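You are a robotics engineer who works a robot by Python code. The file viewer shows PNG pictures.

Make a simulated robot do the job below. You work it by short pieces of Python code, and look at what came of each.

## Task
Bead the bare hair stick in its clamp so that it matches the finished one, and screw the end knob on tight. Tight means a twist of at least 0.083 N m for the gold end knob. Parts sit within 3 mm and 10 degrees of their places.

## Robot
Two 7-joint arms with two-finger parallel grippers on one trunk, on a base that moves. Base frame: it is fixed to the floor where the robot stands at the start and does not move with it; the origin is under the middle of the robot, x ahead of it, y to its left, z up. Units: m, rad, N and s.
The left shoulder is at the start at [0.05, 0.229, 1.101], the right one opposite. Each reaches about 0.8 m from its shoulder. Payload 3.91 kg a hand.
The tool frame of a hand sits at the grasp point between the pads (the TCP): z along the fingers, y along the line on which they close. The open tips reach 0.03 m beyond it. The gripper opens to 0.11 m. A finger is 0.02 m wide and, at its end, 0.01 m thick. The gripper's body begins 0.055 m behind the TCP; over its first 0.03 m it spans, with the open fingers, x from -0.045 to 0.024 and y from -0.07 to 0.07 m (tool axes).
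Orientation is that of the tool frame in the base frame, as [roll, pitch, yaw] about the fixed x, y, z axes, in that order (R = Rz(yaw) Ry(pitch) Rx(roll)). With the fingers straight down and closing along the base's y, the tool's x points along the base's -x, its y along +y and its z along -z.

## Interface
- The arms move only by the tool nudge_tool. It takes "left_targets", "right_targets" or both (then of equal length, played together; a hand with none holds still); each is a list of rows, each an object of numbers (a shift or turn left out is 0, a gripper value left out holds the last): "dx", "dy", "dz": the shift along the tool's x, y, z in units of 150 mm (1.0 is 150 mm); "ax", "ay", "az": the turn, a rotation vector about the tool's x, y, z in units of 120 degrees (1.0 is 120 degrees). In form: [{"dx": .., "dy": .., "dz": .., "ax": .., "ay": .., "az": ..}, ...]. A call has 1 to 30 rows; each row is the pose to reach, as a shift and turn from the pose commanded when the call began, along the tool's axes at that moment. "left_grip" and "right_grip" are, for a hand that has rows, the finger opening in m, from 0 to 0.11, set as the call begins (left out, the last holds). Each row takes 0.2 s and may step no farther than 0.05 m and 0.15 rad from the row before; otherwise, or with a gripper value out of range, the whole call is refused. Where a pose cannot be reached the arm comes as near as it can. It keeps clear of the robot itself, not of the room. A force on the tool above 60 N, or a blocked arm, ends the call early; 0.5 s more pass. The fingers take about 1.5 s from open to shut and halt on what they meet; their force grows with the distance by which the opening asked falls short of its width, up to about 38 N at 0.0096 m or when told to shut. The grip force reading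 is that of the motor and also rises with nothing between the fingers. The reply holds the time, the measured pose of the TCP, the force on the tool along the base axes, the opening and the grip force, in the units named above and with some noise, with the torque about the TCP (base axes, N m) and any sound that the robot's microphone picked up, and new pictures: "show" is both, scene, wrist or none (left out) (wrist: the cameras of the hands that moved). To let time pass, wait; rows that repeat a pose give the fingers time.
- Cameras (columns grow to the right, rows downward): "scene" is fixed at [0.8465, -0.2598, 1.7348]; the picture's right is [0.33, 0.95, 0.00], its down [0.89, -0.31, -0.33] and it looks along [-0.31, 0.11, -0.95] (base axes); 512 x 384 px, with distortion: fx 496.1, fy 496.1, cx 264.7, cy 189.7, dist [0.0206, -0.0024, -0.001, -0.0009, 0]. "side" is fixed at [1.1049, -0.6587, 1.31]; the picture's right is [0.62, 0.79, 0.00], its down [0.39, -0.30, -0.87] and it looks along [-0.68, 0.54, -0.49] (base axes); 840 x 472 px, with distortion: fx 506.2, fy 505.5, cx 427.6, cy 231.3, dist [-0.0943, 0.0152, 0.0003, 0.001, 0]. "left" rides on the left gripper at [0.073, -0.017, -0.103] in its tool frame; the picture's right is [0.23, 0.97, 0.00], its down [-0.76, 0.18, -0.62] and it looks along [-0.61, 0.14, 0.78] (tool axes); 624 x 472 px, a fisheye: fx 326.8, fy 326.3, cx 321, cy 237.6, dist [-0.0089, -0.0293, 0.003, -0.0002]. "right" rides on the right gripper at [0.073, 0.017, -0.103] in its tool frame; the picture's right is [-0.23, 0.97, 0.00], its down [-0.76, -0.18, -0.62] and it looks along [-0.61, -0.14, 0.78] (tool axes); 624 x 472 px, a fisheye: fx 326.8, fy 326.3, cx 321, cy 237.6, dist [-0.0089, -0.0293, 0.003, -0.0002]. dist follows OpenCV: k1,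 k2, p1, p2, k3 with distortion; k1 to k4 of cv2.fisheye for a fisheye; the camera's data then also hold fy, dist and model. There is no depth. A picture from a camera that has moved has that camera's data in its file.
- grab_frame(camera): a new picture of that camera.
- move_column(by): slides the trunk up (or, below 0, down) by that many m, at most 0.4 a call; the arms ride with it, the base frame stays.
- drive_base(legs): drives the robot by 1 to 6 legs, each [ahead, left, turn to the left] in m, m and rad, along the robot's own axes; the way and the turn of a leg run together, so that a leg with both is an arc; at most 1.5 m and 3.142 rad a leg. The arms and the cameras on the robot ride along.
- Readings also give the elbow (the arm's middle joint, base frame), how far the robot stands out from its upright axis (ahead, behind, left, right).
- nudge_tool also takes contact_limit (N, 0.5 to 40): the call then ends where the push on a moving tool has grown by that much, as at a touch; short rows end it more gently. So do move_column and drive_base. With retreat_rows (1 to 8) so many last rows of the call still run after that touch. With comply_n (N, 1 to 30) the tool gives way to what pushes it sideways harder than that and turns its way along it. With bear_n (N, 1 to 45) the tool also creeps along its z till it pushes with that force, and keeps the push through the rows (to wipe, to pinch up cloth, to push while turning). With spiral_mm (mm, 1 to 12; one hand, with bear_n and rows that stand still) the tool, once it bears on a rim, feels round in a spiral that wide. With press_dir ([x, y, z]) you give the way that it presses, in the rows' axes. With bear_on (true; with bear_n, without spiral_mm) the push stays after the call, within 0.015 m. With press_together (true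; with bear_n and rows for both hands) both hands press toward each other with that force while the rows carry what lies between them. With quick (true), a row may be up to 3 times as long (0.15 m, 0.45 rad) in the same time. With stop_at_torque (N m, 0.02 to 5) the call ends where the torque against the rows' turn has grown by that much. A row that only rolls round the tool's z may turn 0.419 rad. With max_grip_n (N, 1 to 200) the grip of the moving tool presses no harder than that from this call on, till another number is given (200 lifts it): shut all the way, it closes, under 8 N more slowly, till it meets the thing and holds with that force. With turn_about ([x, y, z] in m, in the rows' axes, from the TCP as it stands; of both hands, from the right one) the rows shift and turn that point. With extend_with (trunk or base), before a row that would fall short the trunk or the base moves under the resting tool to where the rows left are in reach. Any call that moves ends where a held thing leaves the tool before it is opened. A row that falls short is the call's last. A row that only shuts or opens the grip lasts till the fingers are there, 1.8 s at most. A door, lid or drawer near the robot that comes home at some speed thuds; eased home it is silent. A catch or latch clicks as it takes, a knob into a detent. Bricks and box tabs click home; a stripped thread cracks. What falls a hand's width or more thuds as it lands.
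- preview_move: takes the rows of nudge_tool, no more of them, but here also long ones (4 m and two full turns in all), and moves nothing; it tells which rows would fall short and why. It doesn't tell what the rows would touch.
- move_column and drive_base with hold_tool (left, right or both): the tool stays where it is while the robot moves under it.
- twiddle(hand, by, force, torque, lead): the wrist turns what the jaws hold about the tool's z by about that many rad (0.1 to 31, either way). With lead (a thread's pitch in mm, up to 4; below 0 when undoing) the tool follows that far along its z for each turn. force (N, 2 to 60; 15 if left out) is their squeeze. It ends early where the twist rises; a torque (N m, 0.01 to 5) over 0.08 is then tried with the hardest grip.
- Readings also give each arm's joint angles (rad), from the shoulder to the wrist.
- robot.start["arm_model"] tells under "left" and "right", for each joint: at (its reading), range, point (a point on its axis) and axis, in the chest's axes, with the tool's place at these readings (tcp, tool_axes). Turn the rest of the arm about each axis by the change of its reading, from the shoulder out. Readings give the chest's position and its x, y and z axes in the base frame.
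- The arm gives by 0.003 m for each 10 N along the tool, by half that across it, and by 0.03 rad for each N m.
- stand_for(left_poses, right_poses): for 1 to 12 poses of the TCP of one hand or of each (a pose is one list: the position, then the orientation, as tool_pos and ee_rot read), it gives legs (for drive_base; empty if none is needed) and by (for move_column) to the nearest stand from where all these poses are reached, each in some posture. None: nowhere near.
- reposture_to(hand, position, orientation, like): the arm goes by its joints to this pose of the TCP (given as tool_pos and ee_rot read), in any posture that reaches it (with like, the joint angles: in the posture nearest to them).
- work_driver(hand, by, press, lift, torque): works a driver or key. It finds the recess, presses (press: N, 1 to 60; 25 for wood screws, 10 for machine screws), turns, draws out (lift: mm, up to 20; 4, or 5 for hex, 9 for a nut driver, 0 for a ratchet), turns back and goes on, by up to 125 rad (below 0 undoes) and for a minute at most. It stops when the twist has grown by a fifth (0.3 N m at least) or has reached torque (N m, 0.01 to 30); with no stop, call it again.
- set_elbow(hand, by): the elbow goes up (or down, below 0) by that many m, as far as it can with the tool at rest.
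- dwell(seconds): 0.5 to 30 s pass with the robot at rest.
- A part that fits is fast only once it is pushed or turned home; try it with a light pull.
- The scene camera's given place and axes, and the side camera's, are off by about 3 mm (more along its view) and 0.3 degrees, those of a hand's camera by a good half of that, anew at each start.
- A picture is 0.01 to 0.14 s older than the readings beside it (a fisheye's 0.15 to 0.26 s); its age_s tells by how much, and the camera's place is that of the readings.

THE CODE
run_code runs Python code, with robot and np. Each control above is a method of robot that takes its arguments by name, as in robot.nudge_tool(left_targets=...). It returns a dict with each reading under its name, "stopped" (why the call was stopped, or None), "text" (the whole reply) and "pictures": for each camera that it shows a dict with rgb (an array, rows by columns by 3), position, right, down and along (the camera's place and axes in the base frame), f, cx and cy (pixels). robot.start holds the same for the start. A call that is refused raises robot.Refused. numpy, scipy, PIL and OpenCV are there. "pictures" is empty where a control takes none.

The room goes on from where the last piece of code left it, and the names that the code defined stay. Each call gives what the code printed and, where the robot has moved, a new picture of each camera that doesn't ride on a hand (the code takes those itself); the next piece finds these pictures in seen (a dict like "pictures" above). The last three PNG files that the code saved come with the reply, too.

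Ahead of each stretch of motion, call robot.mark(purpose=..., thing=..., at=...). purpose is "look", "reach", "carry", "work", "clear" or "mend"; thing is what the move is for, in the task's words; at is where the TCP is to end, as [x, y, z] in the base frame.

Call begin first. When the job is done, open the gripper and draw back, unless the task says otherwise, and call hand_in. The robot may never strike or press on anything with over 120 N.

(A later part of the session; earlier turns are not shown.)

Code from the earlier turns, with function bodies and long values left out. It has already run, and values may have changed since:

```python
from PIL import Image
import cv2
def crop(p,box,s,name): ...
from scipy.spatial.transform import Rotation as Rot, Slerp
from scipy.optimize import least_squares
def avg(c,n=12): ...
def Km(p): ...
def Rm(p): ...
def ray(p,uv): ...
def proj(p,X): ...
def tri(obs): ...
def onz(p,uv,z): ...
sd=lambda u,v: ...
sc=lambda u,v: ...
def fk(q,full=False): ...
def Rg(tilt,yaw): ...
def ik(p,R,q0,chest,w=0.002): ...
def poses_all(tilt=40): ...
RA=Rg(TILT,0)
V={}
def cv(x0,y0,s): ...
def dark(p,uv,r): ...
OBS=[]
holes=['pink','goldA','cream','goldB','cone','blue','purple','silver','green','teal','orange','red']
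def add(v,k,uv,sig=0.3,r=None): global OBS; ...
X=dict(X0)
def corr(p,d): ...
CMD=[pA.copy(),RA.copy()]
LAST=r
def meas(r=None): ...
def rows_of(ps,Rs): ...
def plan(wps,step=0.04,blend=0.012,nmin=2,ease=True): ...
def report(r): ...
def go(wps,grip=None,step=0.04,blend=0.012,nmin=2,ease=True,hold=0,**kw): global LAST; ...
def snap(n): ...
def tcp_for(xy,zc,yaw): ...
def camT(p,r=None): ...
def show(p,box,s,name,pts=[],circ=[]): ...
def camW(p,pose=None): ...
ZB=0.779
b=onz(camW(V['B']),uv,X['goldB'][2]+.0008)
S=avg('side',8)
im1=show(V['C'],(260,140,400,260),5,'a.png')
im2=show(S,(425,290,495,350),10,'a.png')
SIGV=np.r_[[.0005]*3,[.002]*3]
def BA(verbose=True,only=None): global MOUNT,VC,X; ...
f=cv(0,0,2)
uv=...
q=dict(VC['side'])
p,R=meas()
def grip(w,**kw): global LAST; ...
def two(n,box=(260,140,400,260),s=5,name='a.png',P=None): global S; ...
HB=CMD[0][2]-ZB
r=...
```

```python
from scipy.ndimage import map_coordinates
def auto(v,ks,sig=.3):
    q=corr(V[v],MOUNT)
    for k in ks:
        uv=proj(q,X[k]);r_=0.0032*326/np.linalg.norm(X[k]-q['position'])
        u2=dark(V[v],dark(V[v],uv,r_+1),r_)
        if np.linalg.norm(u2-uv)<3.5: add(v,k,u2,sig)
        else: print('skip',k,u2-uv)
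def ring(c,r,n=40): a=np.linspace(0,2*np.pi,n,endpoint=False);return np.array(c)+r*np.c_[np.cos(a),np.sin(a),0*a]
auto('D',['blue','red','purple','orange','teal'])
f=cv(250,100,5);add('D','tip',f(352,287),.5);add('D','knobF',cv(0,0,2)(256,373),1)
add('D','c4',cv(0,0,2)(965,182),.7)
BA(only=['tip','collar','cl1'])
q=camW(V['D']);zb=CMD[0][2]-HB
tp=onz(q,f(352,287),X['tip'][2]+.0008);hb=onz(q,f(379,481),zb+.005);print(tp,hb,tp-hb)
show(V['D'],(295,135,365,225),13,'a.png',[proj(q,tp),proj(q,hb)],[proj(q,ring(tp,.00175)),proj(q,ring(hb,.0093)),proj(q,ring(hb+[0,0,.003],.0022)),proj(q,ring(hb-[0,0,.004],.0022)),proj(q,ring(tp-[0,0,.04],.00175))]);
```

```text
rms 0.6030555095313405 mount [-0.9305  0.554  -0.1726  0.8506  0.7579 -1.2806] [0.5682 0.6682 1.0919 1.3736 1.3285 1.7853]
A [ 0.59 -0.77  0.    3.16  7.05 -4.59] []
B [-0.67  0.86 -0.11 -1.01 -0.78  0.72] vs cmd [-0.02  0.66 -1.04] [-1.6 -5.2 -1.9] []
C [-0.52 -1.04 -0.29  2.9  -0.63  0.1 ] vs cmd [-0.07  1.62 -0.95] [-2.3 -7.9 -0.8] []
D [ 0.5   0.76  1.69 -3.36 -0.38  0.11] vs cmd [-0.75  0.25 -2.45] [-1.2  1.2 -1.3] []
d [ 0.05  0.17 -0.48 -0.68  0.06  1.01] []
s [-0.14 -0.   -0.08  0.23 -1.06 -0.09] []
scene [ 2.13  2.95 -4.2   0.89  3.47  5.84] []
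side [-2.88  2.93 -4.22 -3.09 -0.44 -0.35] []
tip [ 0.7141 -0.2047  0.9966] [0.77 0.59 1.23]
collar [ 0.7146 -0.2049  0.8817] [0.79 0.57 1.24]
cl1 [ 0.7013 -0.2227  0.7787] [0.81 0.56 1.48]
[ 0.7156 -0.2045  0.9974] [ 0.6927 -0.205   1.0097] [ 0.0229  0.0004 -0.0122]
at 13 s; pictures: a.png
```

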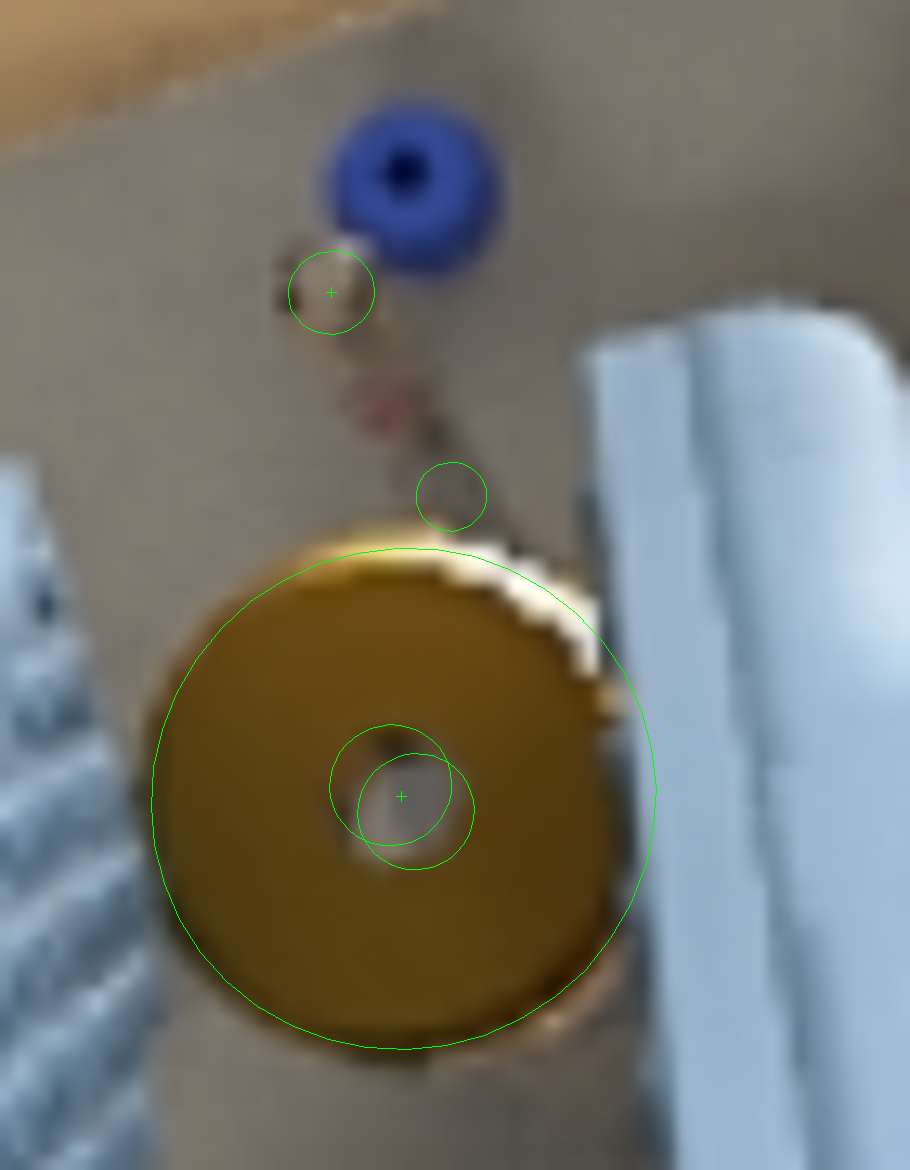

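```python
p2=CMD[0]+[0.0228,0.0006,0];p2[2]=X['tip'][2]+HB+0.004
r=go([(p2,RA)],step=0.012)
snap('E');two('E',(295,165,355,225),12)
```

```text
t 14.2 stop: None | pos [ 0.7011 -0.2051  1.0319] err mm [-0.2 -0.6 -0.1] rot [-2. -1.  2.] F [-0.2, -1.2, 0.4] gap 0.0181 gF 13.6 chest 1.0982
{"right joints allow a turn about the tool's z of": [2.094, -4.189]}
side box 491 172
at 14 s; pictures: scene, side, a.png
```

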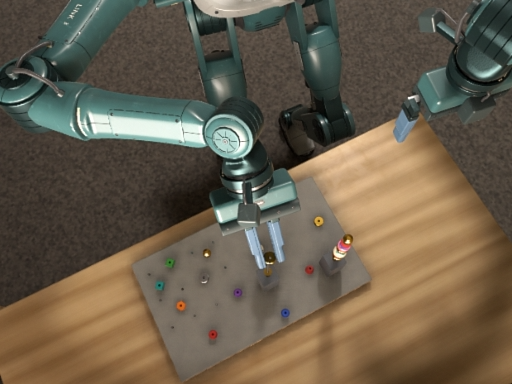

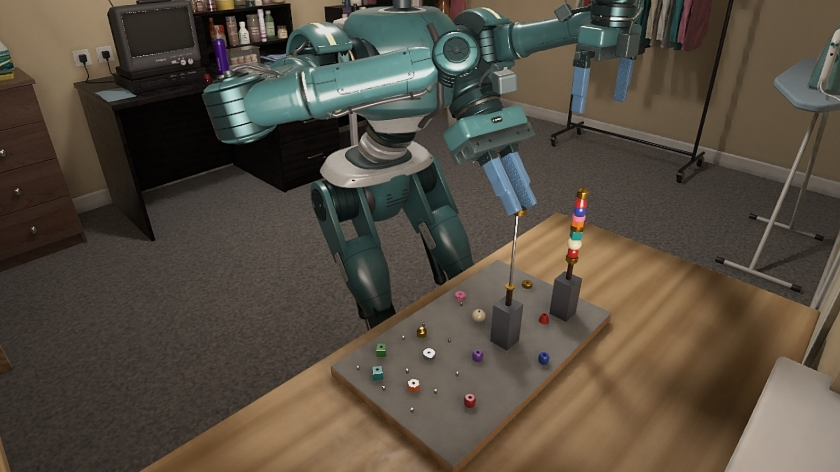

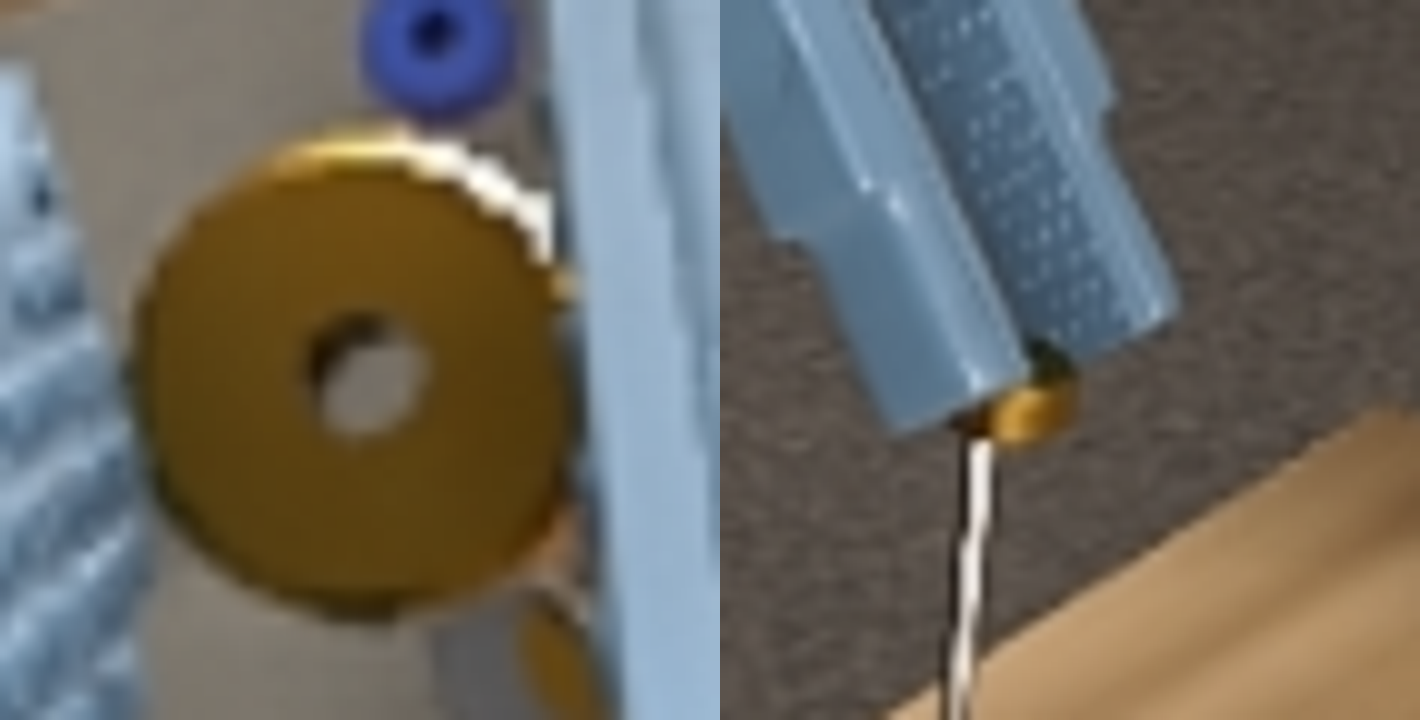

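```python
auto('E',['blue','red','purple','orange','teal'])
BA(only=['tip','collar','cl1'])
q=VC['E']
im1=show(V['E'],(295,165,355,235),10,'a.png',[],[proj(q,ring(X['tip'],.0019)),proj(q,ring(X['collar'],.007))])
qs=dict(VC['side']);qs['rgb']=S['rgb']
hb=onz(q,f(379,481),CMD[0][2]-HB+.005-.002);print(hb,X['tip'])
im2=show(qs,(500,195,535,230),20,'a.png',[proj(qs,X['tip']),proj(qs,hb)],[proj(qs,ring(hb+[0,0,.002],.0093)),proj(qs,ring(hb-[0,0,.003],.0093))])
Image.fromarray(np.hstack([im1,im2])).save('a.png')
qs['rgb']=V['D']['side']['rgb'];hb=onz(VC['D'],f(379,481),V['D']['cmd'][0][2]-HB+.005-.002)
show(qs,(492,190,532,230),25,'b.png',[proj(qs,X['tip']),proj(qs,hb)],[proj(qs,ring(hb+[0,0,.002],.0093)),proj(qs,ring(hb-[0,0,.003],.0093))]);
crop(V['E'],(0,0,624,472),2,'c.png')
```

```text
rms 0.5928698141955561 mount [-0.945   0.5412 -0.1614  0.804   0.9587 -1.355 ] [0.5726 0.6675 1.0914 1.3378 1.2898 1.7755]
A [ 0.56 -0.78 -0.03  3.27  6.73 -4.71] []
B [-0.77  0.82 -0.11 -0.97 -0.9   0.62] vs cmd [ 0.03  0.75 -1.03] [-1.5 -5.3 -1.8] []
C [-0.61 -1.08 -0.27  2.92 -0.73 -0.  ] vs cmd [-0.02  1.71 -0.95] [-2.2 -7.9 -0.7] []
D [ 0.43  0.74  1.65 -3.25 -0.65  0.  ] vs cmd [-0.72  0.31 -2.4 ] [-1.   1.1 -1.3] []
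E [ 0.19  0.03  0.07 -0.13  0.71  0.35] vs cmd [-0.34  1.1   0.14] [-1.5 -3.3 -1.1] []
d [ 0.05  0.18 -0.52 -0.73  0.08  0.97] []
s [-0.14 -0.   -0.09  0.21 -1.09 -0.14] []
scene [ 2.18  2.92 -4.46  0.85  3.52  5.67] []
side [-2.76  2.88 -4.42 -3.18 -0.49 -0.48] []
tip [ 0.7141 -0.2047  0.9966] [0.74 0.58 1.23]
collar [ 0.7147 -0.2048  0.8817] [0.75 0.55 1.24]
cl1 [ 0.7014 -0.2226  0.7786] [0.77 0.54 1.48]
[ 0.7161 -0.2033  1.0036] [ 0.7141 -0.2047  0.9966]
at 14 s; pictures: a.png, b.png, c.png
```

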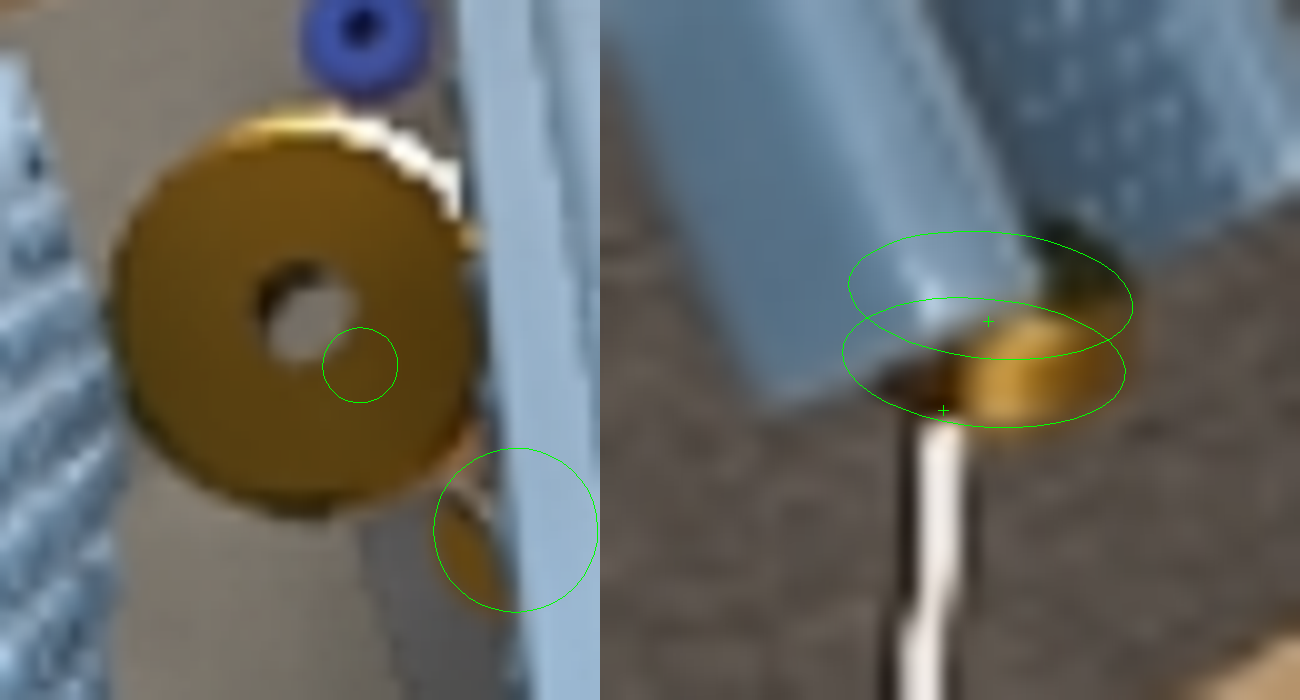

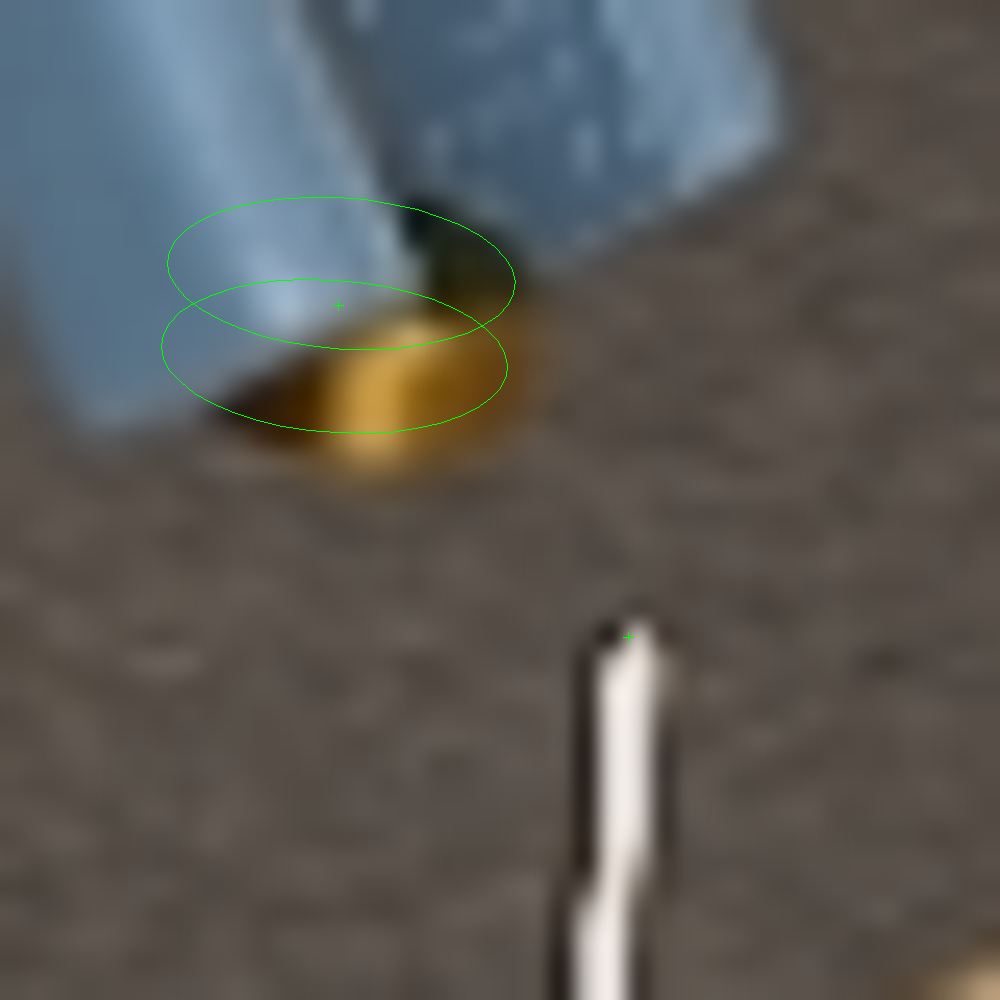

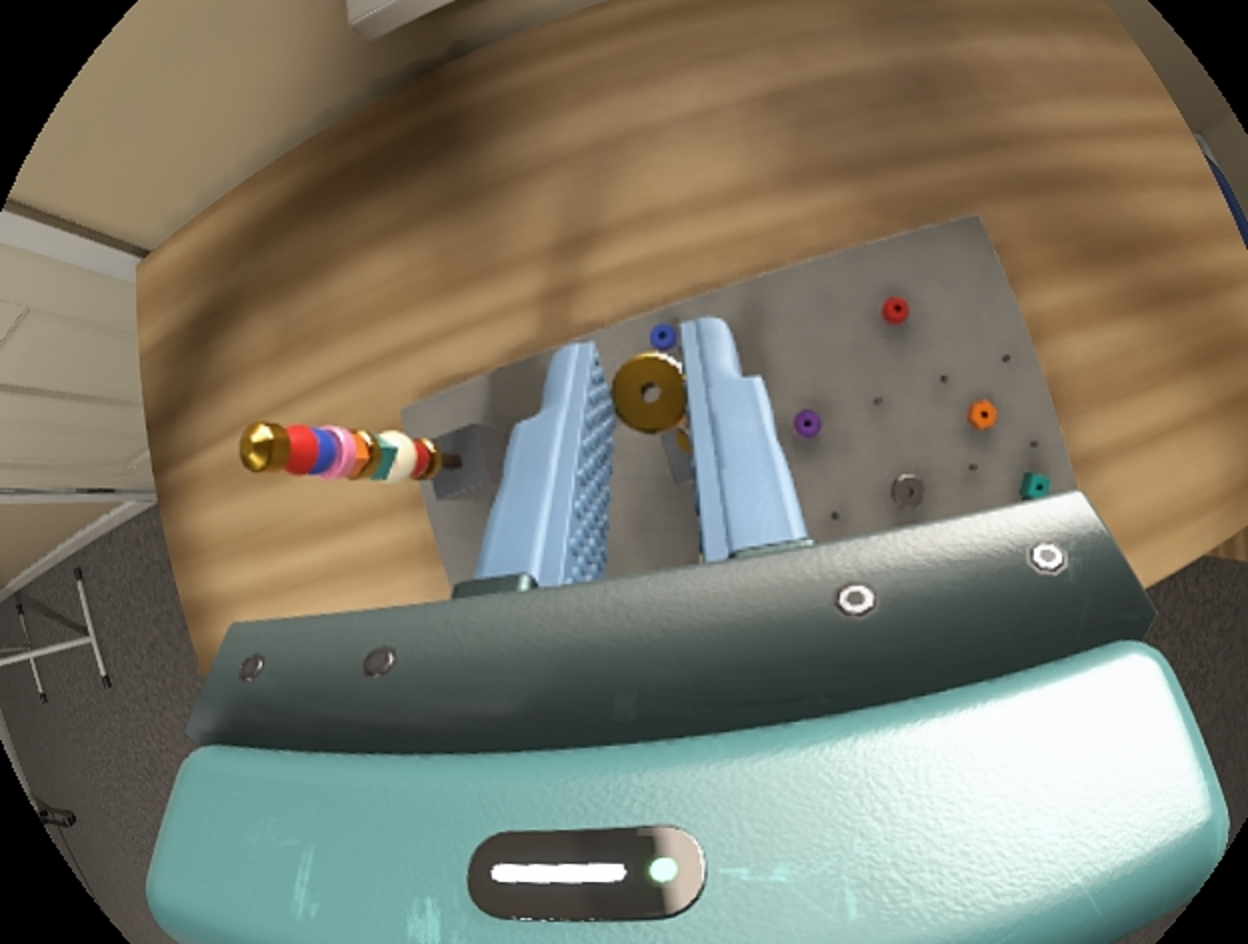

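```python
from scipy.ndimage import gaussian_filter
def blur(p):
    if 'bl' not in p: p['bl']=gaussian_filter(p['rgbf'],(0.7,0.7,0))
    return p['bl']
def samp(im,uv): return np.stack([map_coordinates(im[...,c],[uv[:,1],uv[:,0]],order=1,mode='nearest') for c in range(3)],1)
def basis(q,P,bill):
    if not bill: return np.array([[1,0,0],[0,1,0.]])
    d=P-q['position'];d/=np.linalg.norm(d);a=np.cross(d,[0,0,1]);a/=np.linalg.norm(a);return np.array([a,np.cross(a,d)])
def handmask(gap):
    m=np.zeros((472,624),np.uint8);c=camT(V['A'])
    cv2.fillPoly(m,[np.array([[112,308],[540,242],[582,300],[624,380],[624,472],[60,472]])],1)
    P=[[x,y*(gap/2+w),z] for x in(-.011,.011) for y in(-1,1) for z,w in((.031,.012),(0,.019),(-.05,.019))]
    cv2.fillPoly(m,[cv2.convexHull(proj(c,P).round().astype(np.int32))],1);return m
def match(vr,qr,vn,qn,P,rad,bill,mr,mn):
    g=np.mgrid[-1:1:25j,-1:1:25j].reshape(2,-1).T;g=g[np.hypot(*g.T)<=1]*rad
    Br,Bn=basis(qr,P,bill),basis(qn,P,bill);ur=proj(qr,P+g@Br);un=proj(qn,P+g@Bn)
    for u,m in((ur,mr),(un,mn)):
        if u.min()<3 or u[:,0].max()>620 or u[:,1].max()>468 or m[u[:,1].round().astype(int),u[:,0].round().astype(int)].any(): return None
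    a=samp(blur(vr),ur);a=a-a.mean(0)
    def res(d):
        b=samp(blur(vn),un+d);b=b-b.mean(0);return (b*(a.std()/b.std())-a).ravel()
    d0=min([np.array([i,j],float) for i in(-3,-1.5,0,1.5,3) for j in(-3,-1.5,0,1.5,3)],key=lambda d:np.abs(res(d)).sum())
    s=least_squares(res,d0+1e-3,loss='soft_l1',f_scale=6,diff_step=None)
    ncc=1-.5*np.mean(s.fun**2)/a.var()
    return proj(qn,P)+s.x,ncc
GONE={'goldB'}
def landmarks():
    L={}
    for k in holes+['knob']:
        if k not in GONE: L[k]=(X[k],.012,False,.25 if k not in('silver','knob') else .5)
    for i in range(1,10): L['p%d'%i]=(X['p%d'%i],.006,False,.5)
    L['c4']=(X['c4'],.015,False,.4)
    if 'c3b' in X: L['c3b']=(X['c3b'],.012,False,.4)
    for z in(.997,.982,.967,.952,.911): L['F%.3f'%z]=(np.r_[X['knobF'][:2],z],.012,True,.25)
    return L
def localize(n,ref,gapn=.018,gapr=.018,verbose=True):
    q0_=corr(V[n],MOUNT);q=q0_;mr,mn=handmask(gapr),handmask(gapn)
    for it in range(2):
        ob=[]
        for k,(P,rad,bill,sg) in landmarks().items():
            m=match(V[ref],VC[ref],V[n],q,P,rad,bill,mr,mn)
            if m and m[1]>.75: ob.append((k,P,m[0],sg*(1 if m[1]>.92 else 2),m[1]))
        def f_(d): return np.r_[d/np.r_[[.0015]*3,[.005]*3],((proj(corr(q0_,d),[o[1] for o in ob])-[o[2] for o in ob])/np.array([o[3] for o in ob])[:,None]).ravel()]
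        s=least_squares(f_,np.zeros(6),x_scale=1e-3,loss='soft_l1',f_scale=1.5);q=corr(q0_,s.x)
    if verbose: print(' '.join('%s(%.1f,%.1f|%.2f)'%(o[0],*(proj(q,o[1])-o[2]),o[4]) for o in ob))
    c=camW(V[n]);print('n',len(ob),'rms %.2f'%np.sqrt(np.mean(s.fun**2)),'cam vs cmd',((q['position']-c['position'])*1e3).round(2),(Rot.from_matrix(Rm(q)@Rm(c).T).as_rotvec()*1e3).round(1))
    return q
X['c3b']=onz(VC['E'],cv(0,0,2)(402,410),.7785)
qE=localize('E','D')
f=cv(250,100,5)
TIP=onz(VC['D'],f(350,287),X['tip'][2])
CH=camW(V['E'])['position'][2]-CMD[0][2]
dz=VC['C']['position'][2]-X['goldB'][2];print('cam over disc top',dz,CH+HB-.0077)
hb=onz(qE,f(379,481),qE['position'][2]-dz-.003);print(hb,TIP,TIP-hb)
```

```text
orange(0.3,-0.2|0.98) red(-0.0,0.3|0.98) p1(-0.5,0.6|0.93) p2(0.3,0.2|0.99) p3(-0.2,-0.2|0.99) p4(0.3,-0.1|0.99) p5(0.2,-0.1|0.99) c4(-0.2,-0.2|0.97) c3b(-1.0,-8.8|0.96) F0.997(0.1,-0.3|0.96) F0.982(0.1,0.1|0.98) F0.967(0.0,0.2|0.99) F0.952(-0.0,0.1|0.98) F0.911(-0.1,0.0|0.98)
n 14 rms 3.83 cam vs cmd [-0.49 -0.11  1.84] [ 3.3 -4.5 -5.1]
cam over disc top 0.14954313886673398 0.14981737937868003
[ 0.7158 -0.2041  1.0075] [ 0.7143 -0.2044  0.9966] [-0.0015 -0.0003 -0.0108]
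at 14 s; pictures: none, as the robot has not moved
```

```python
del X['c3b']
def handmask(gap):
    m=np.zeros((472,624),np.uint8);c=camT(V['A'])
    cv2.fillPoly(m,[np.array([[112,308],[540,243],[582,300],[624,380],[624,472],[60,472]])],1)
    for zs in(((.031,.011),(0,.011)),((0.002,.017),(-.05,.018))):
        P=[[x,y*(gap/2+w),z] for x in(-.01,.01) for y in(-1,1) for z,w in zs]
        cv2.fillPoly(m,[cv2.convexHull(proj(c,P).round().astype(np.int32))],1)
    return m
qE=localize('E','D')
hb=onz(qE,f(379,481),qE['position'][2]-dz-.003);print(hb,TIP,TIP-hb)
qD2=localize('D','A',gapr=.11);print(onz(qD2,f(350,287),X['tip'][2]))
qE2=localize('E','A',gapr=.11);print(onz(qE2,f(379,481),qE2['position'][2]-dz-.003))
hD=onz(VC['D'],f(379,481),VC['D']['position'][2]-dz-.003)
# side camera: shift of the disc
def shift2(pa,pb,ua,ub,rad):
    g=np.mgrid[-1:1:31j,-1:1:31j].reshape(2,-1).T;g=g[np.hypot(*g.T)<=1]*rad
    a=samp(blur(pa),ua+g);a-=a.mean(0)
    def res(d): b=samp(blur(pb),ub+g+d);b-=b.mean(0);return (b-a).ravel()
    return least_squares(res,[.01,.01],loss='cauchy',f_scale=5).x
for h in(hb,):
    print('side residual px',shift2(V['D']['side'],V['E']['side'],proj(VC['side'],hD)+[0,-5],proj(VC['side'],h)+[0,-5],10))
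```

```text
silver(0.1,-0.1|0.91) orange(0.2,-0.1|0.98) red(0.1,0.2|0.98) p1(-0.5,0.4|0.93) p2(0.2,0.2|0.99) p3(-0.3,-0.1|0.99) p4(0.1,-0.1|0.99) p5(-0.1,0.0|0.99) c4(-0.1,-0.2|0.97) F0.997(0.0,-0.2|0.96) F0.982(0.1,0.1|0.98) F0.967(0.0,0.2|0.99) F0.952(-0.1,-0.0|0.98) F0.911(-0.2,-0.1|0.98)
n 14 rms 0.52 cam vs cmd [0.6  1.22 1.55] [-0.4 -0.9 -3.5]
[ 0.7163 -0.2033  1.0072] [ 0.7143 -0.2044  0.9966] [-0.002  -0.0011 -0.0105]
blue(0.5,0.2|0.93) purple(0.1,0.0|0.85) p1(0.0,0.1|0.95) p3(-0.9,0.1|0.83) c4(-0.9,-1.1|0.86) F0.997(0.7,0.2|0.80) F0.982(0.3,0.9|0.78) F0.967(0.1,0.1|0.93) F0.952(-1.2,-0.5|0.89) F0.911(-0.7,-1.3|0.94)
n 10 rms 1.48 cam vs cmd [-1.55  0.82 -1.33] [-2.4  0.7 -5. ]
[ 0.7139 -0.2042  0.9966]
p1(0.4,0.9|0.93) p2(0.2,0.3|0.76) p3(-0.4,0.1|0.84) c4(-0.3,-1.3|0.76) F0.967(0.6,0.4|0.89) F0.952(-0.7,-0.0|0.88) F0.911(-0.2,-1.2|0.90)
n 7 rms 1.01 cam vs cmd [-0.32  1.72  2.04] [ 0.  -2.7 -7.5]
[ 0.7158 -0.2028  1.0077]
side residual px [-0.7949  1.6966]
at 14 s; pictures: none, as the robot has not moved
```

```python
r=go([(CMD[0]+[-0.0019,-0.0011,-0.0005],RA)],nmin=1)
snap('F');two('F',(295,165,355,225),12)
qF=localize('F','D')
hb=onz(qF,f(379,481),qF['position'][2]-dz-.003);print(hb,TIP,TIP-hb)
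```

```text
t 14.7 stop: None | pos [ 0.7003 -0.2058  1.0303] err mm [ 0.9 -0.2 -1.2] rot [-2. -1.  0.] F [0.8, 0.5, -0.3] gap 0.0181 gF 13.3 chest 1.0982
{"right joints allow a turn about the tool's z of": [2.618, -4.189]}
side box 489 172
silver(0.1,-0.2|0.90) orange(0.2,-0.1|0.98) red(0.0,0.2|0.97) p1(-0.3,0.7|0.96) p2(0.2,0.1|0.98) p3(-0.1,-0.0|0.99) p4(0.1,-0.2|0.98) p5(-0.2,-0.1|0.99) c4(-0.2,-0.3|0.96) F0.997(0.1,-0.2|0.96) F0.982(0.0,0.1|0.98) F0.967(0.0,0.2|0.99) F0.952(-0.1,-0.0|0.98) F0.911(-0.2,-0.1|0.98)
n 14 rms 0.61 cam vs cmd [2.27 1.59 2.1 ] [ 1.7 -2.8 -2.9]
[ 0.7164 -0.2037  1.0072] [ 0.7143 -0.2044  0.9966] [-0.0021 -0.0007 -0.0106]
at 15 s; pictures: scene, side, a.png
```

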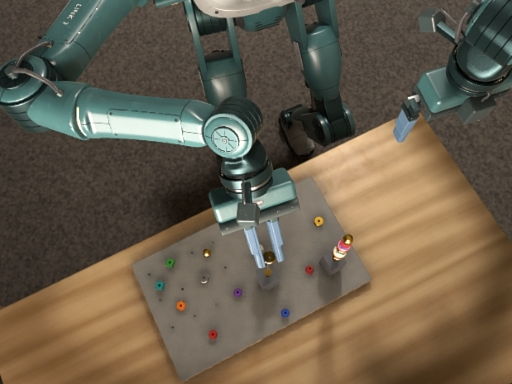

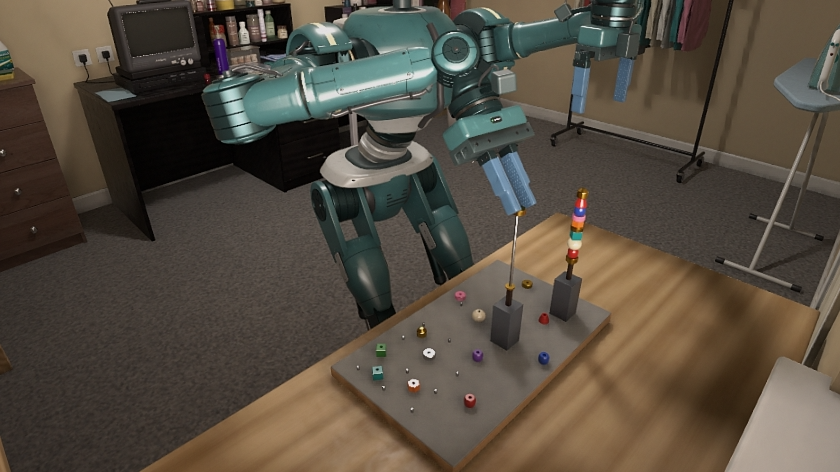

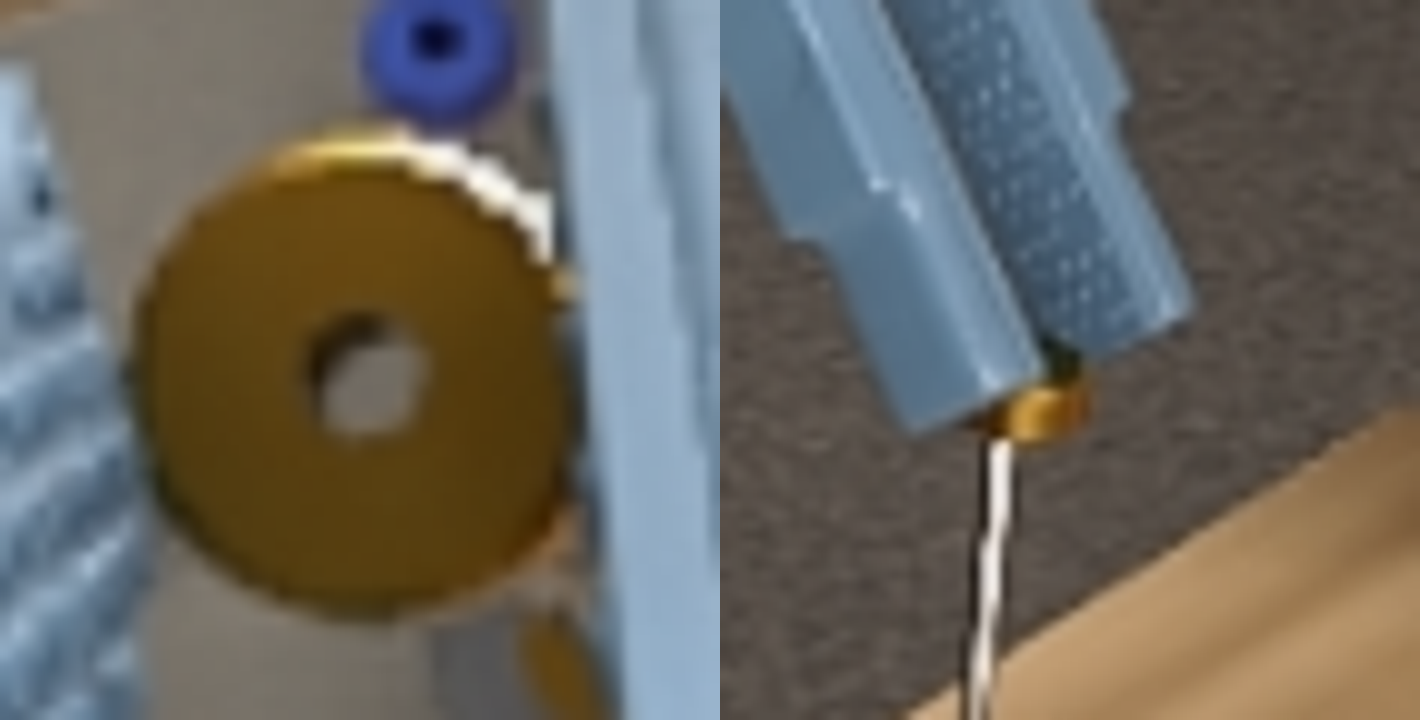

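```python
def wait(s=0.5):
    global LAST
    r=robot.dwell(seconds=s);LAST=r;report(r);return r
snap('F1');qF=localize('F1','D',verbose=False)
hb=onz(qF,f(379,481),qF['position'][2]-dz-.003);print(hb,TIP,TIP-hb,V['F1']['position'],V['F']['position'])
wait()
snap('F2');two('F2',(295,165,355,225),12)
qF=localize('F2','D',verbose=False)
hb=onz(qF,f(379,481),qF['position'][2]-dz-.003);print(hb,TIP,TIP-hb,V['F2']['position'])
```

```text
n 14 rms 0.61 cam vs cmd [2.26 1.6  2.09] [ 1.7 -2.8 -2.9]
[ 0.7164 -0.2037  1.0072] [ 0.7143 -0.2044  0.9966] [-0.0021 -0.0007 -0.0106] [ 0.6888 -0.2213  1.1573] [ 0.6888 -0.2213  1.1573]
t 15.2 stop: None | pos [ 0.7004 -0.2058  1.0303] err mm [ 1.  -0.2 -1.2] rot [-2. -1.  0.] F [0.1, 1.0, -0.9] gap 0.0181 gF 13.8 chest 1.0982
{'left_mean force': [-0.18, 0.2, -0.23], 'right_mean force': [-0.12, 0.14, -0.17]}
side box 489 172
n 14 rms 0.53 cam vs cmd [1.27 1.39 1.88] [ 0.4 -2.  -3. ]
[ 0.7153 -0.2041  1.007 ] [ 0.7143 -0.2044  0.9966] [-0.0009 -0.0003 -0.0104] [ 0.6889 -0.2213  1.1572]
at 15 s; pictures: scene, side, a.png
```

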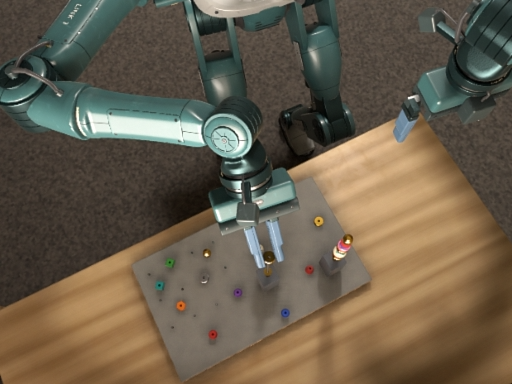

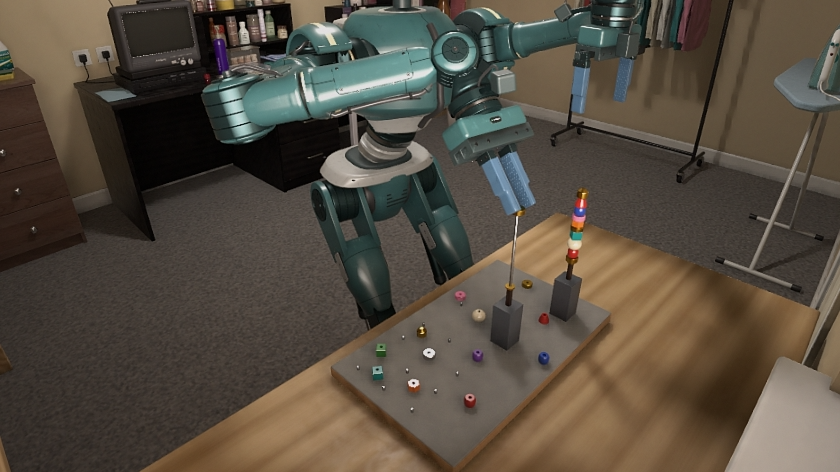

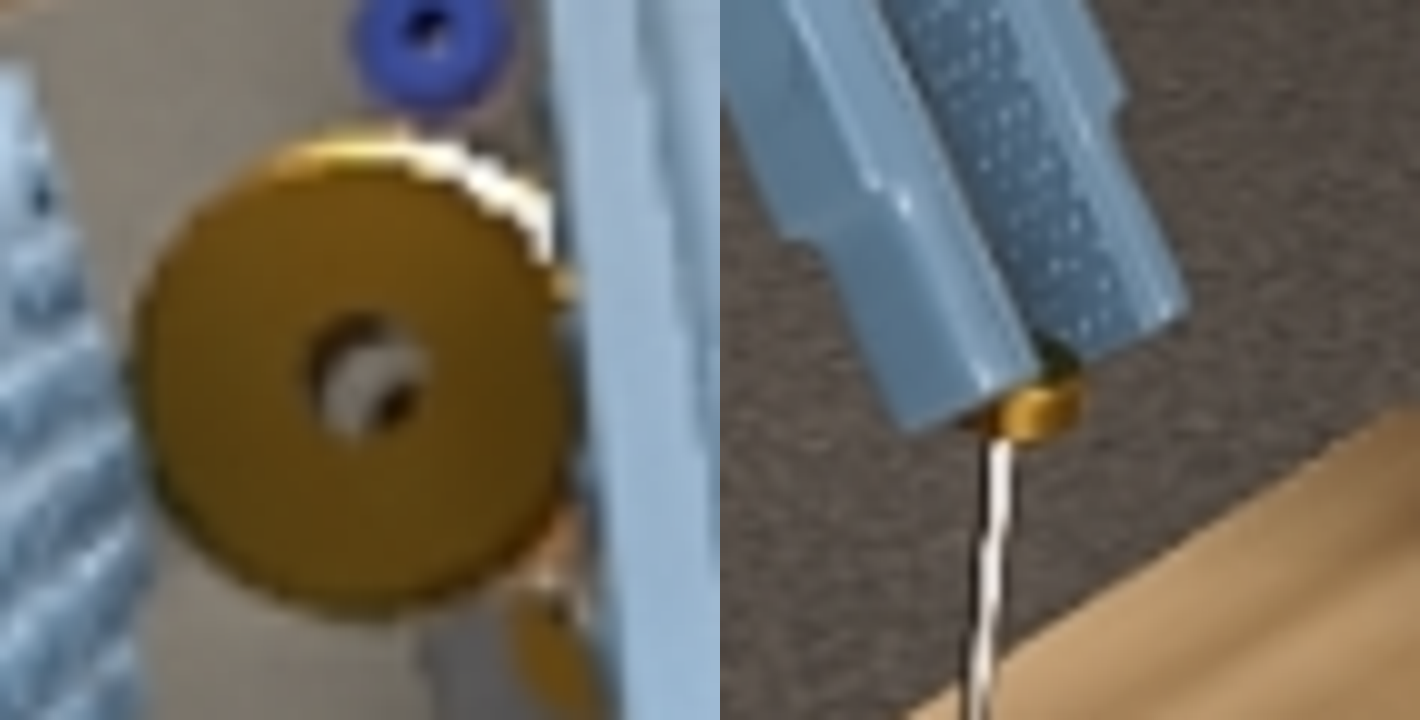

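```python
c=CMD[0]+[-0.0007,-0.0004,0]
r=go([(c+[0,0,-0.0003],RA),(c+[0,0,-0.014],RA)],step=0.002,blend=0.0003,contact_limit=2,hold=1)
snap('G');two('G',(295,165,355,225),12)
qF=localize('G','D',verbose=False)
hb=onz(qF,f(379,481),qF['position'][2]-dz-.003);print(hb,TIP,TIP-hb)
```

```text
t 17.8 stop: None | pos [ 0.699  -0.2057  1.0184] err mm [0.3 0.3 0.9] rot [-2. -1.  0.] F [-0.2, 0.2, -0.3] gap 0.0181 gF 13.7 chest 1.0982
{"right joints allow a turn about the tool's z of": [2.618, -4.189]}
side box 488 182
n 13 rms 0.59 cam vs cmd [0.81 1.08 1.8 ] [ 2.2 -2.  -2.4]
[ 0.7141 -0.2045  0.9929] [ 0.7143 -0.2044  0.9966] [0.0002 0.0001 0.0037]
at 18 s; pictures: scene, side, a.png
```

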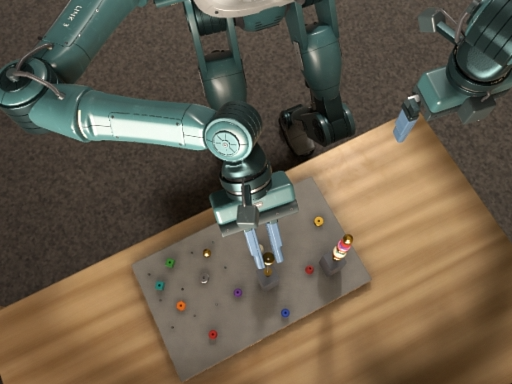

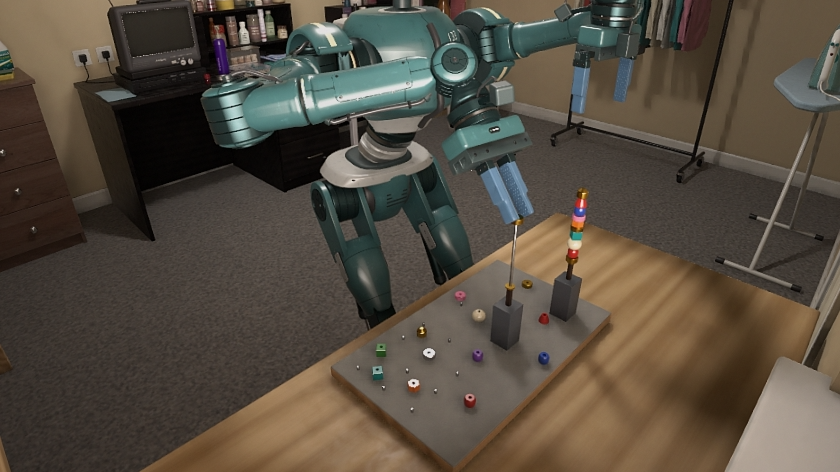

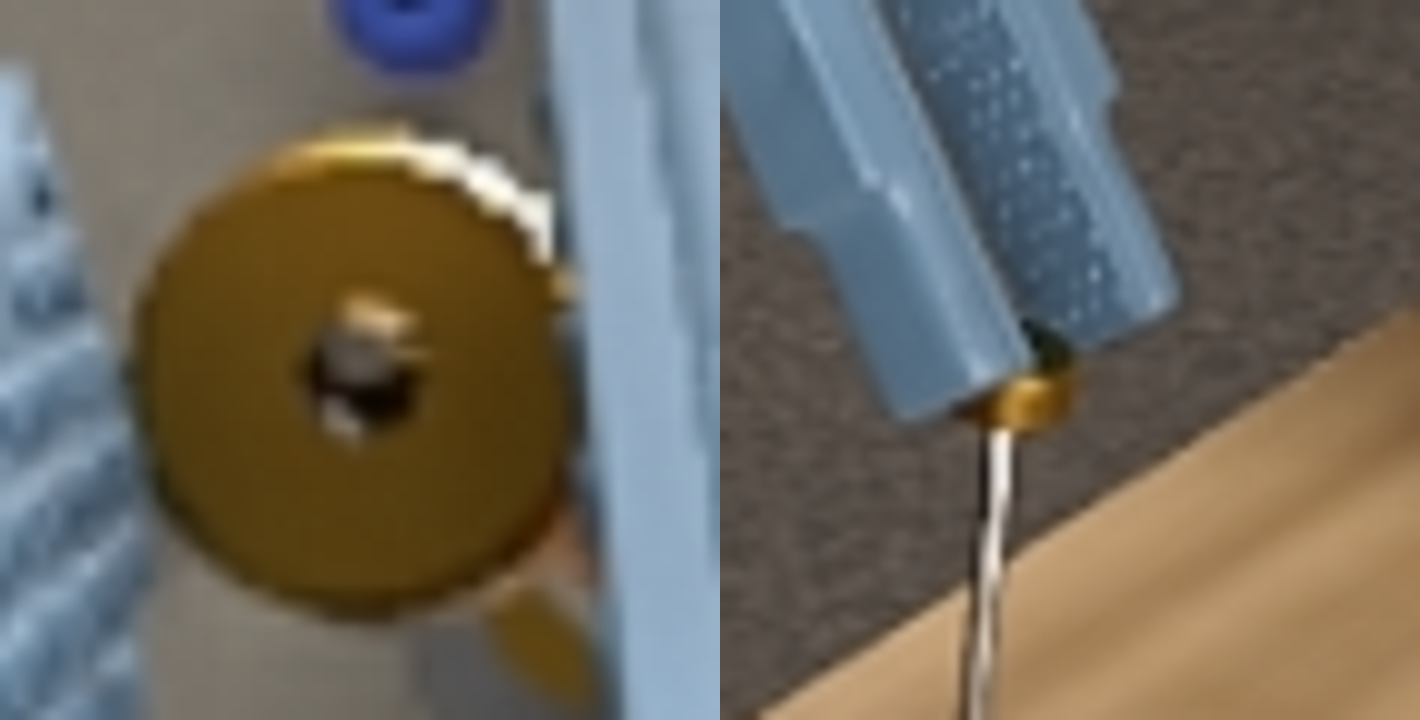

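```python
hcmd=onz(camW(V['G']),f(379,481),CMD[0][2]-HB+.005);TIPC=hcmd[:2].copy();print('tip in command frame',TIPC)
ZC=X['collar'][2];ZT=X['tip'][2]
c=CMD[0]+[0.0002,0,0];c[2]=ZC+HB+0.0015
r=go([(c,RA)],step=0.01,ease=False,contact_limit=4)
snap('H');two('H')
print(r['text'])
```

```text
tip in command frame [ 0.7129 -0.2059]
t 22.2 stop: None | pos [ 0.6986 -0.2062  0.9151] err mm [-0.3 -0.2  0.5] rot [-2. -1.  0.] F [-0.5, -0.8, -0.3] gap 0.0181 gF 13.4 chest 1.1003
{"right joints allow a turn about the tool's z of": [2.443, -4.538]}
side box 482 251
t: 22.2
left_tool_pos: [0.6206, 0.0861, 1.1044]
left_ee_rot: [-3.141, -0.001, 3.141]
left_wrist_force: [0.0, 0.9, 1.2]
left_moment: [0.01, -0.02, 0.0]
left_finger_gap: 0.11
left_grasp_force: 0.0
left_joint angles: [1.85, 0.379, -1.354, 1.398, -1.356, 1.923, -2.054]
left_elbow: [0.474, 0.3243, 1.1865]
right_tool_pos: [0.6986, -0.2062, 0.9151]
right_ee_rot: [3.139, -0.699, 0.002]
right_wrist_force: [-0.5, -0.8, -0.3]
right_moment: [0.0, 0.0, -0.02]
right_finger_gap: 0.0181
right_grasp_force: 13.4
right_joint angles: [1.421, 0.866, -1.515, 1.892, -2.311, 1.211, 1.152]
right_elbow: [0.4027, -0.4497, 1.071]
right joints allow a turn about the tool's z of: [2.443, -4.538]
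trunk travel left (down, up): [-0.321, 0.182]
robot x, y, heading: [0.1426, 0.0007, 0.0]
stands out: [0.586, 0.295, 0.393, 0.514]
chest position: [0.1407, -0.0009, 1.1003]
chest axes: [[1.0, 0.0, 0.0], [0.0, 1.0, 0.0001], [0.0, -0.0001, 1.0]]
at 22 s; pictures: scene, side, a.png
```

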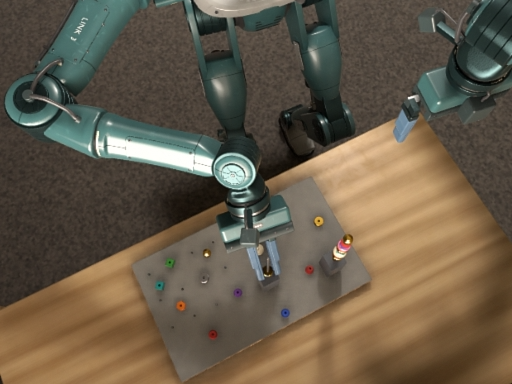

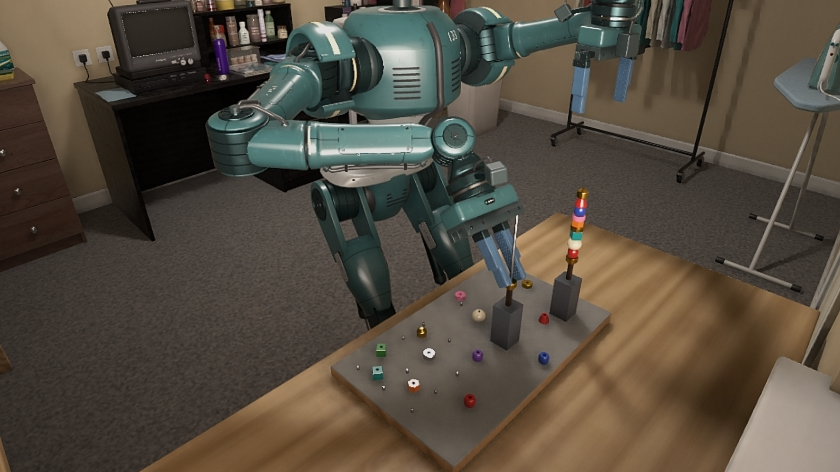

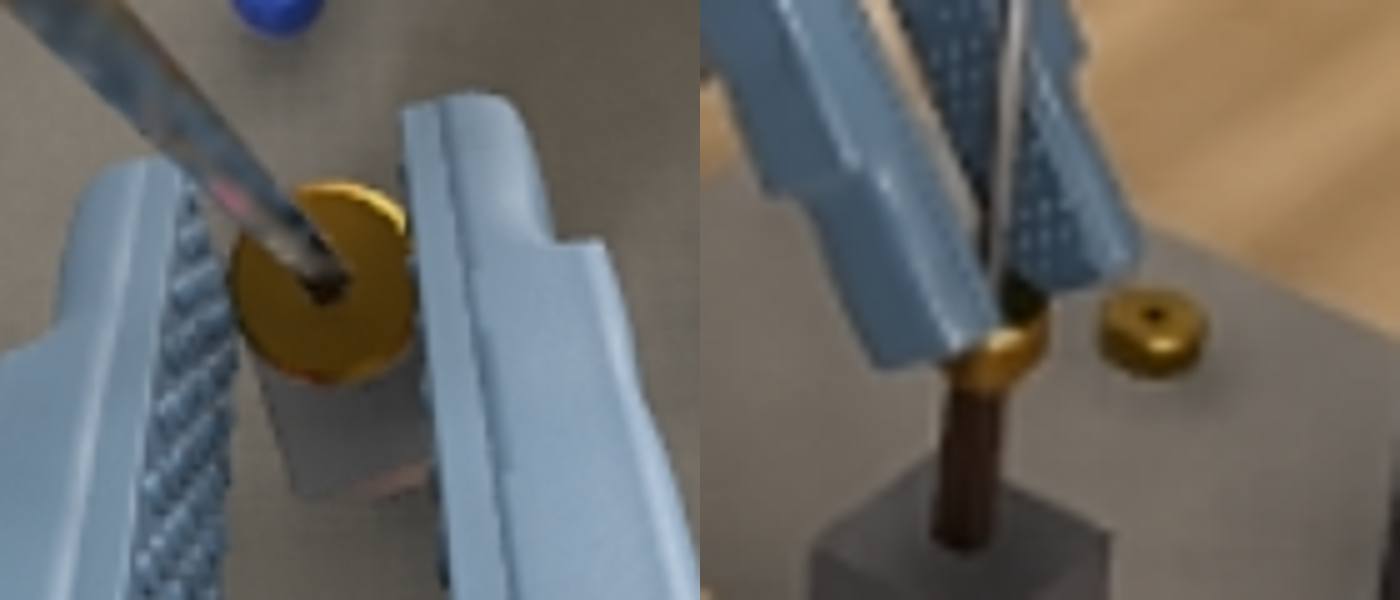

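```python
def obstacles(skip=()):
    O={}
    ca,sa=np.cos(np.radians(8.3)),np.sin(np.radians(8.3))
    for n,c,top in(('bare',np.array([.714,-.205]),.997),('fin',X['knobF'][:2],1.008)):
        O[n]=np.vstack([ring(np.r_[c,z],.011 if (n=='fin' or z<STACK) else .002,8) for z in np.arange(.85,top,.005)])
        O[n+'clamp']=np.array([[c[0]+ca*a-sa*b,c[1]+sa*a+ca*b,z] for a in np.linspace(-.016,.016,7) for b in np.linspace(-.016,.016,7) for z in np.arange(.78,.852,.005)])
    for k in holes+['knob']:
        if k not in GONE: O[k]=np.vstack([ring(np.r_[X[k][:2],z],.01,8) for z in(.783,X[k][2])])
    for i in range(1,10): O['p%d'%i]=ring(np.r_[X['p%d'%i][:2],.784],.002,6)
    for k in GONE: O['pin'+k]=ring(np.r_[X[k][:2],.784],.002,6)
    return {k:v for k,v in O.items() if k not in skip}
def boxes(g):
    B={'body':([-.045,-.07,-.085],[.024,.07,-.055]),'teal':([-.045,-.07,-.115],[.036,.07,-.075]),'wrist':([-.048,-.048,-.24],[.048,.048,-.11]),'cam':([.03,-.005,-.15],[.105,.04,-.09])}
    for s in(1,-1):
        a,b=sorted([s*g/2,s*(g/2+.0105)]);B['tip%d'%s]=([-.01,a,0],[.01,b,.03])
        a,b=sorted([s*g/2,s*(g/2+.017)]);B['fin%d'%s]=([-.0105,a,-.055],[.0105,b,.003])
    return B
def clear(ps,Rs,g,skip=()):
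    O=obstacles(skip);out={}
    for p,R in zip(ps,Rs):
        for k,Pn in O.items():
            L=(Pn-p)@R
            for b,(l,h) in boxes(g).items():
                d=np.linalg.norm(np.maximum(0,np.maximum(l-L,L-h)),axis=1).min()
                if d<out.get(k,(9,))[0]: out[k]=(round(d,4),b)
    return sorted(out.items(),key=lambda t:t[1][0])[:5]
def chk(wps,g,skip=(),**kw):
    ps,Rs=plan(wps,step=0.001,**kw);c=clear(ps,Rs,g,skip);print([(k,float(v[0]),v[1]) for k,v in c]);return c[0][1][0]
STACK=ZC+.0077
OFF=np.array([-0.0012,-0.0008,0])   # picture frame -> command frame
g=0.027
pre=tcp_for(X['red']+OFF,ZB+.035,0)
w=[(CMD[0]+[-.042,0,.004],RA),(np.array([.675,-.29,.90]),RA),(pre+[-.005,0,.03],RA),(pre,RA)]
if chk(w,g,skip=['red'])>0.002:
    robot.mark(purpose='clear',thing='gold disc bead',at=list(CMD[0]))
    grip(g)
    robot.mark(purpose='reach',thing='red barrel bead',at=list(tcp_for(X['red']+OFF,ZB+.002,0)))
    go(w,step=0.03,hold=1)
    snap('I');two('I');crop(V['I'],(0,0,624,472),2,'b.png');crop(S,(480,180,610,320),8,'c.png')
```

```text
[('bare', 0.004, 'tip-1'), ('bareclamp', 0.0354, 'tip1'), ('p2', 0.0501, 'tip1'), ('p1', 0.0552, 'tip-1'), ('purple', 0.0601, 'fin-1')]
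t 22.8 stop: None | pos [ 0.6985 -0.2062  0.915 ] err mm [-0.4 -0.2  0.4] rot [-2. -1.  0.] F [-1.1, 0.1, -0.3] gap 0.0271 gF 0.1 chest 1.1003
{'left_mean force': [0.16, 0.02, 0.15], 'right_mean force': [-0.04, 0.13, -0.04], "right joints allow a turn about the tool's z of": [2.443, -4.538]}
t 25.8 stop: None | pos [ 0.7621 -0.3336  0.8426] err mm [ 0.7 -0.5 -0.8] rot [-2. -1.  2.] F [-0.1, -0.3, -0.4] gap 0.0271 gF 0.0 chest 1.1001
{"right joints allow a turn about the tool's z of": [2.967, -4.189]}
side box 443 354
at 26 s; pictures: scene, side, a.png, b.png, c.png
```

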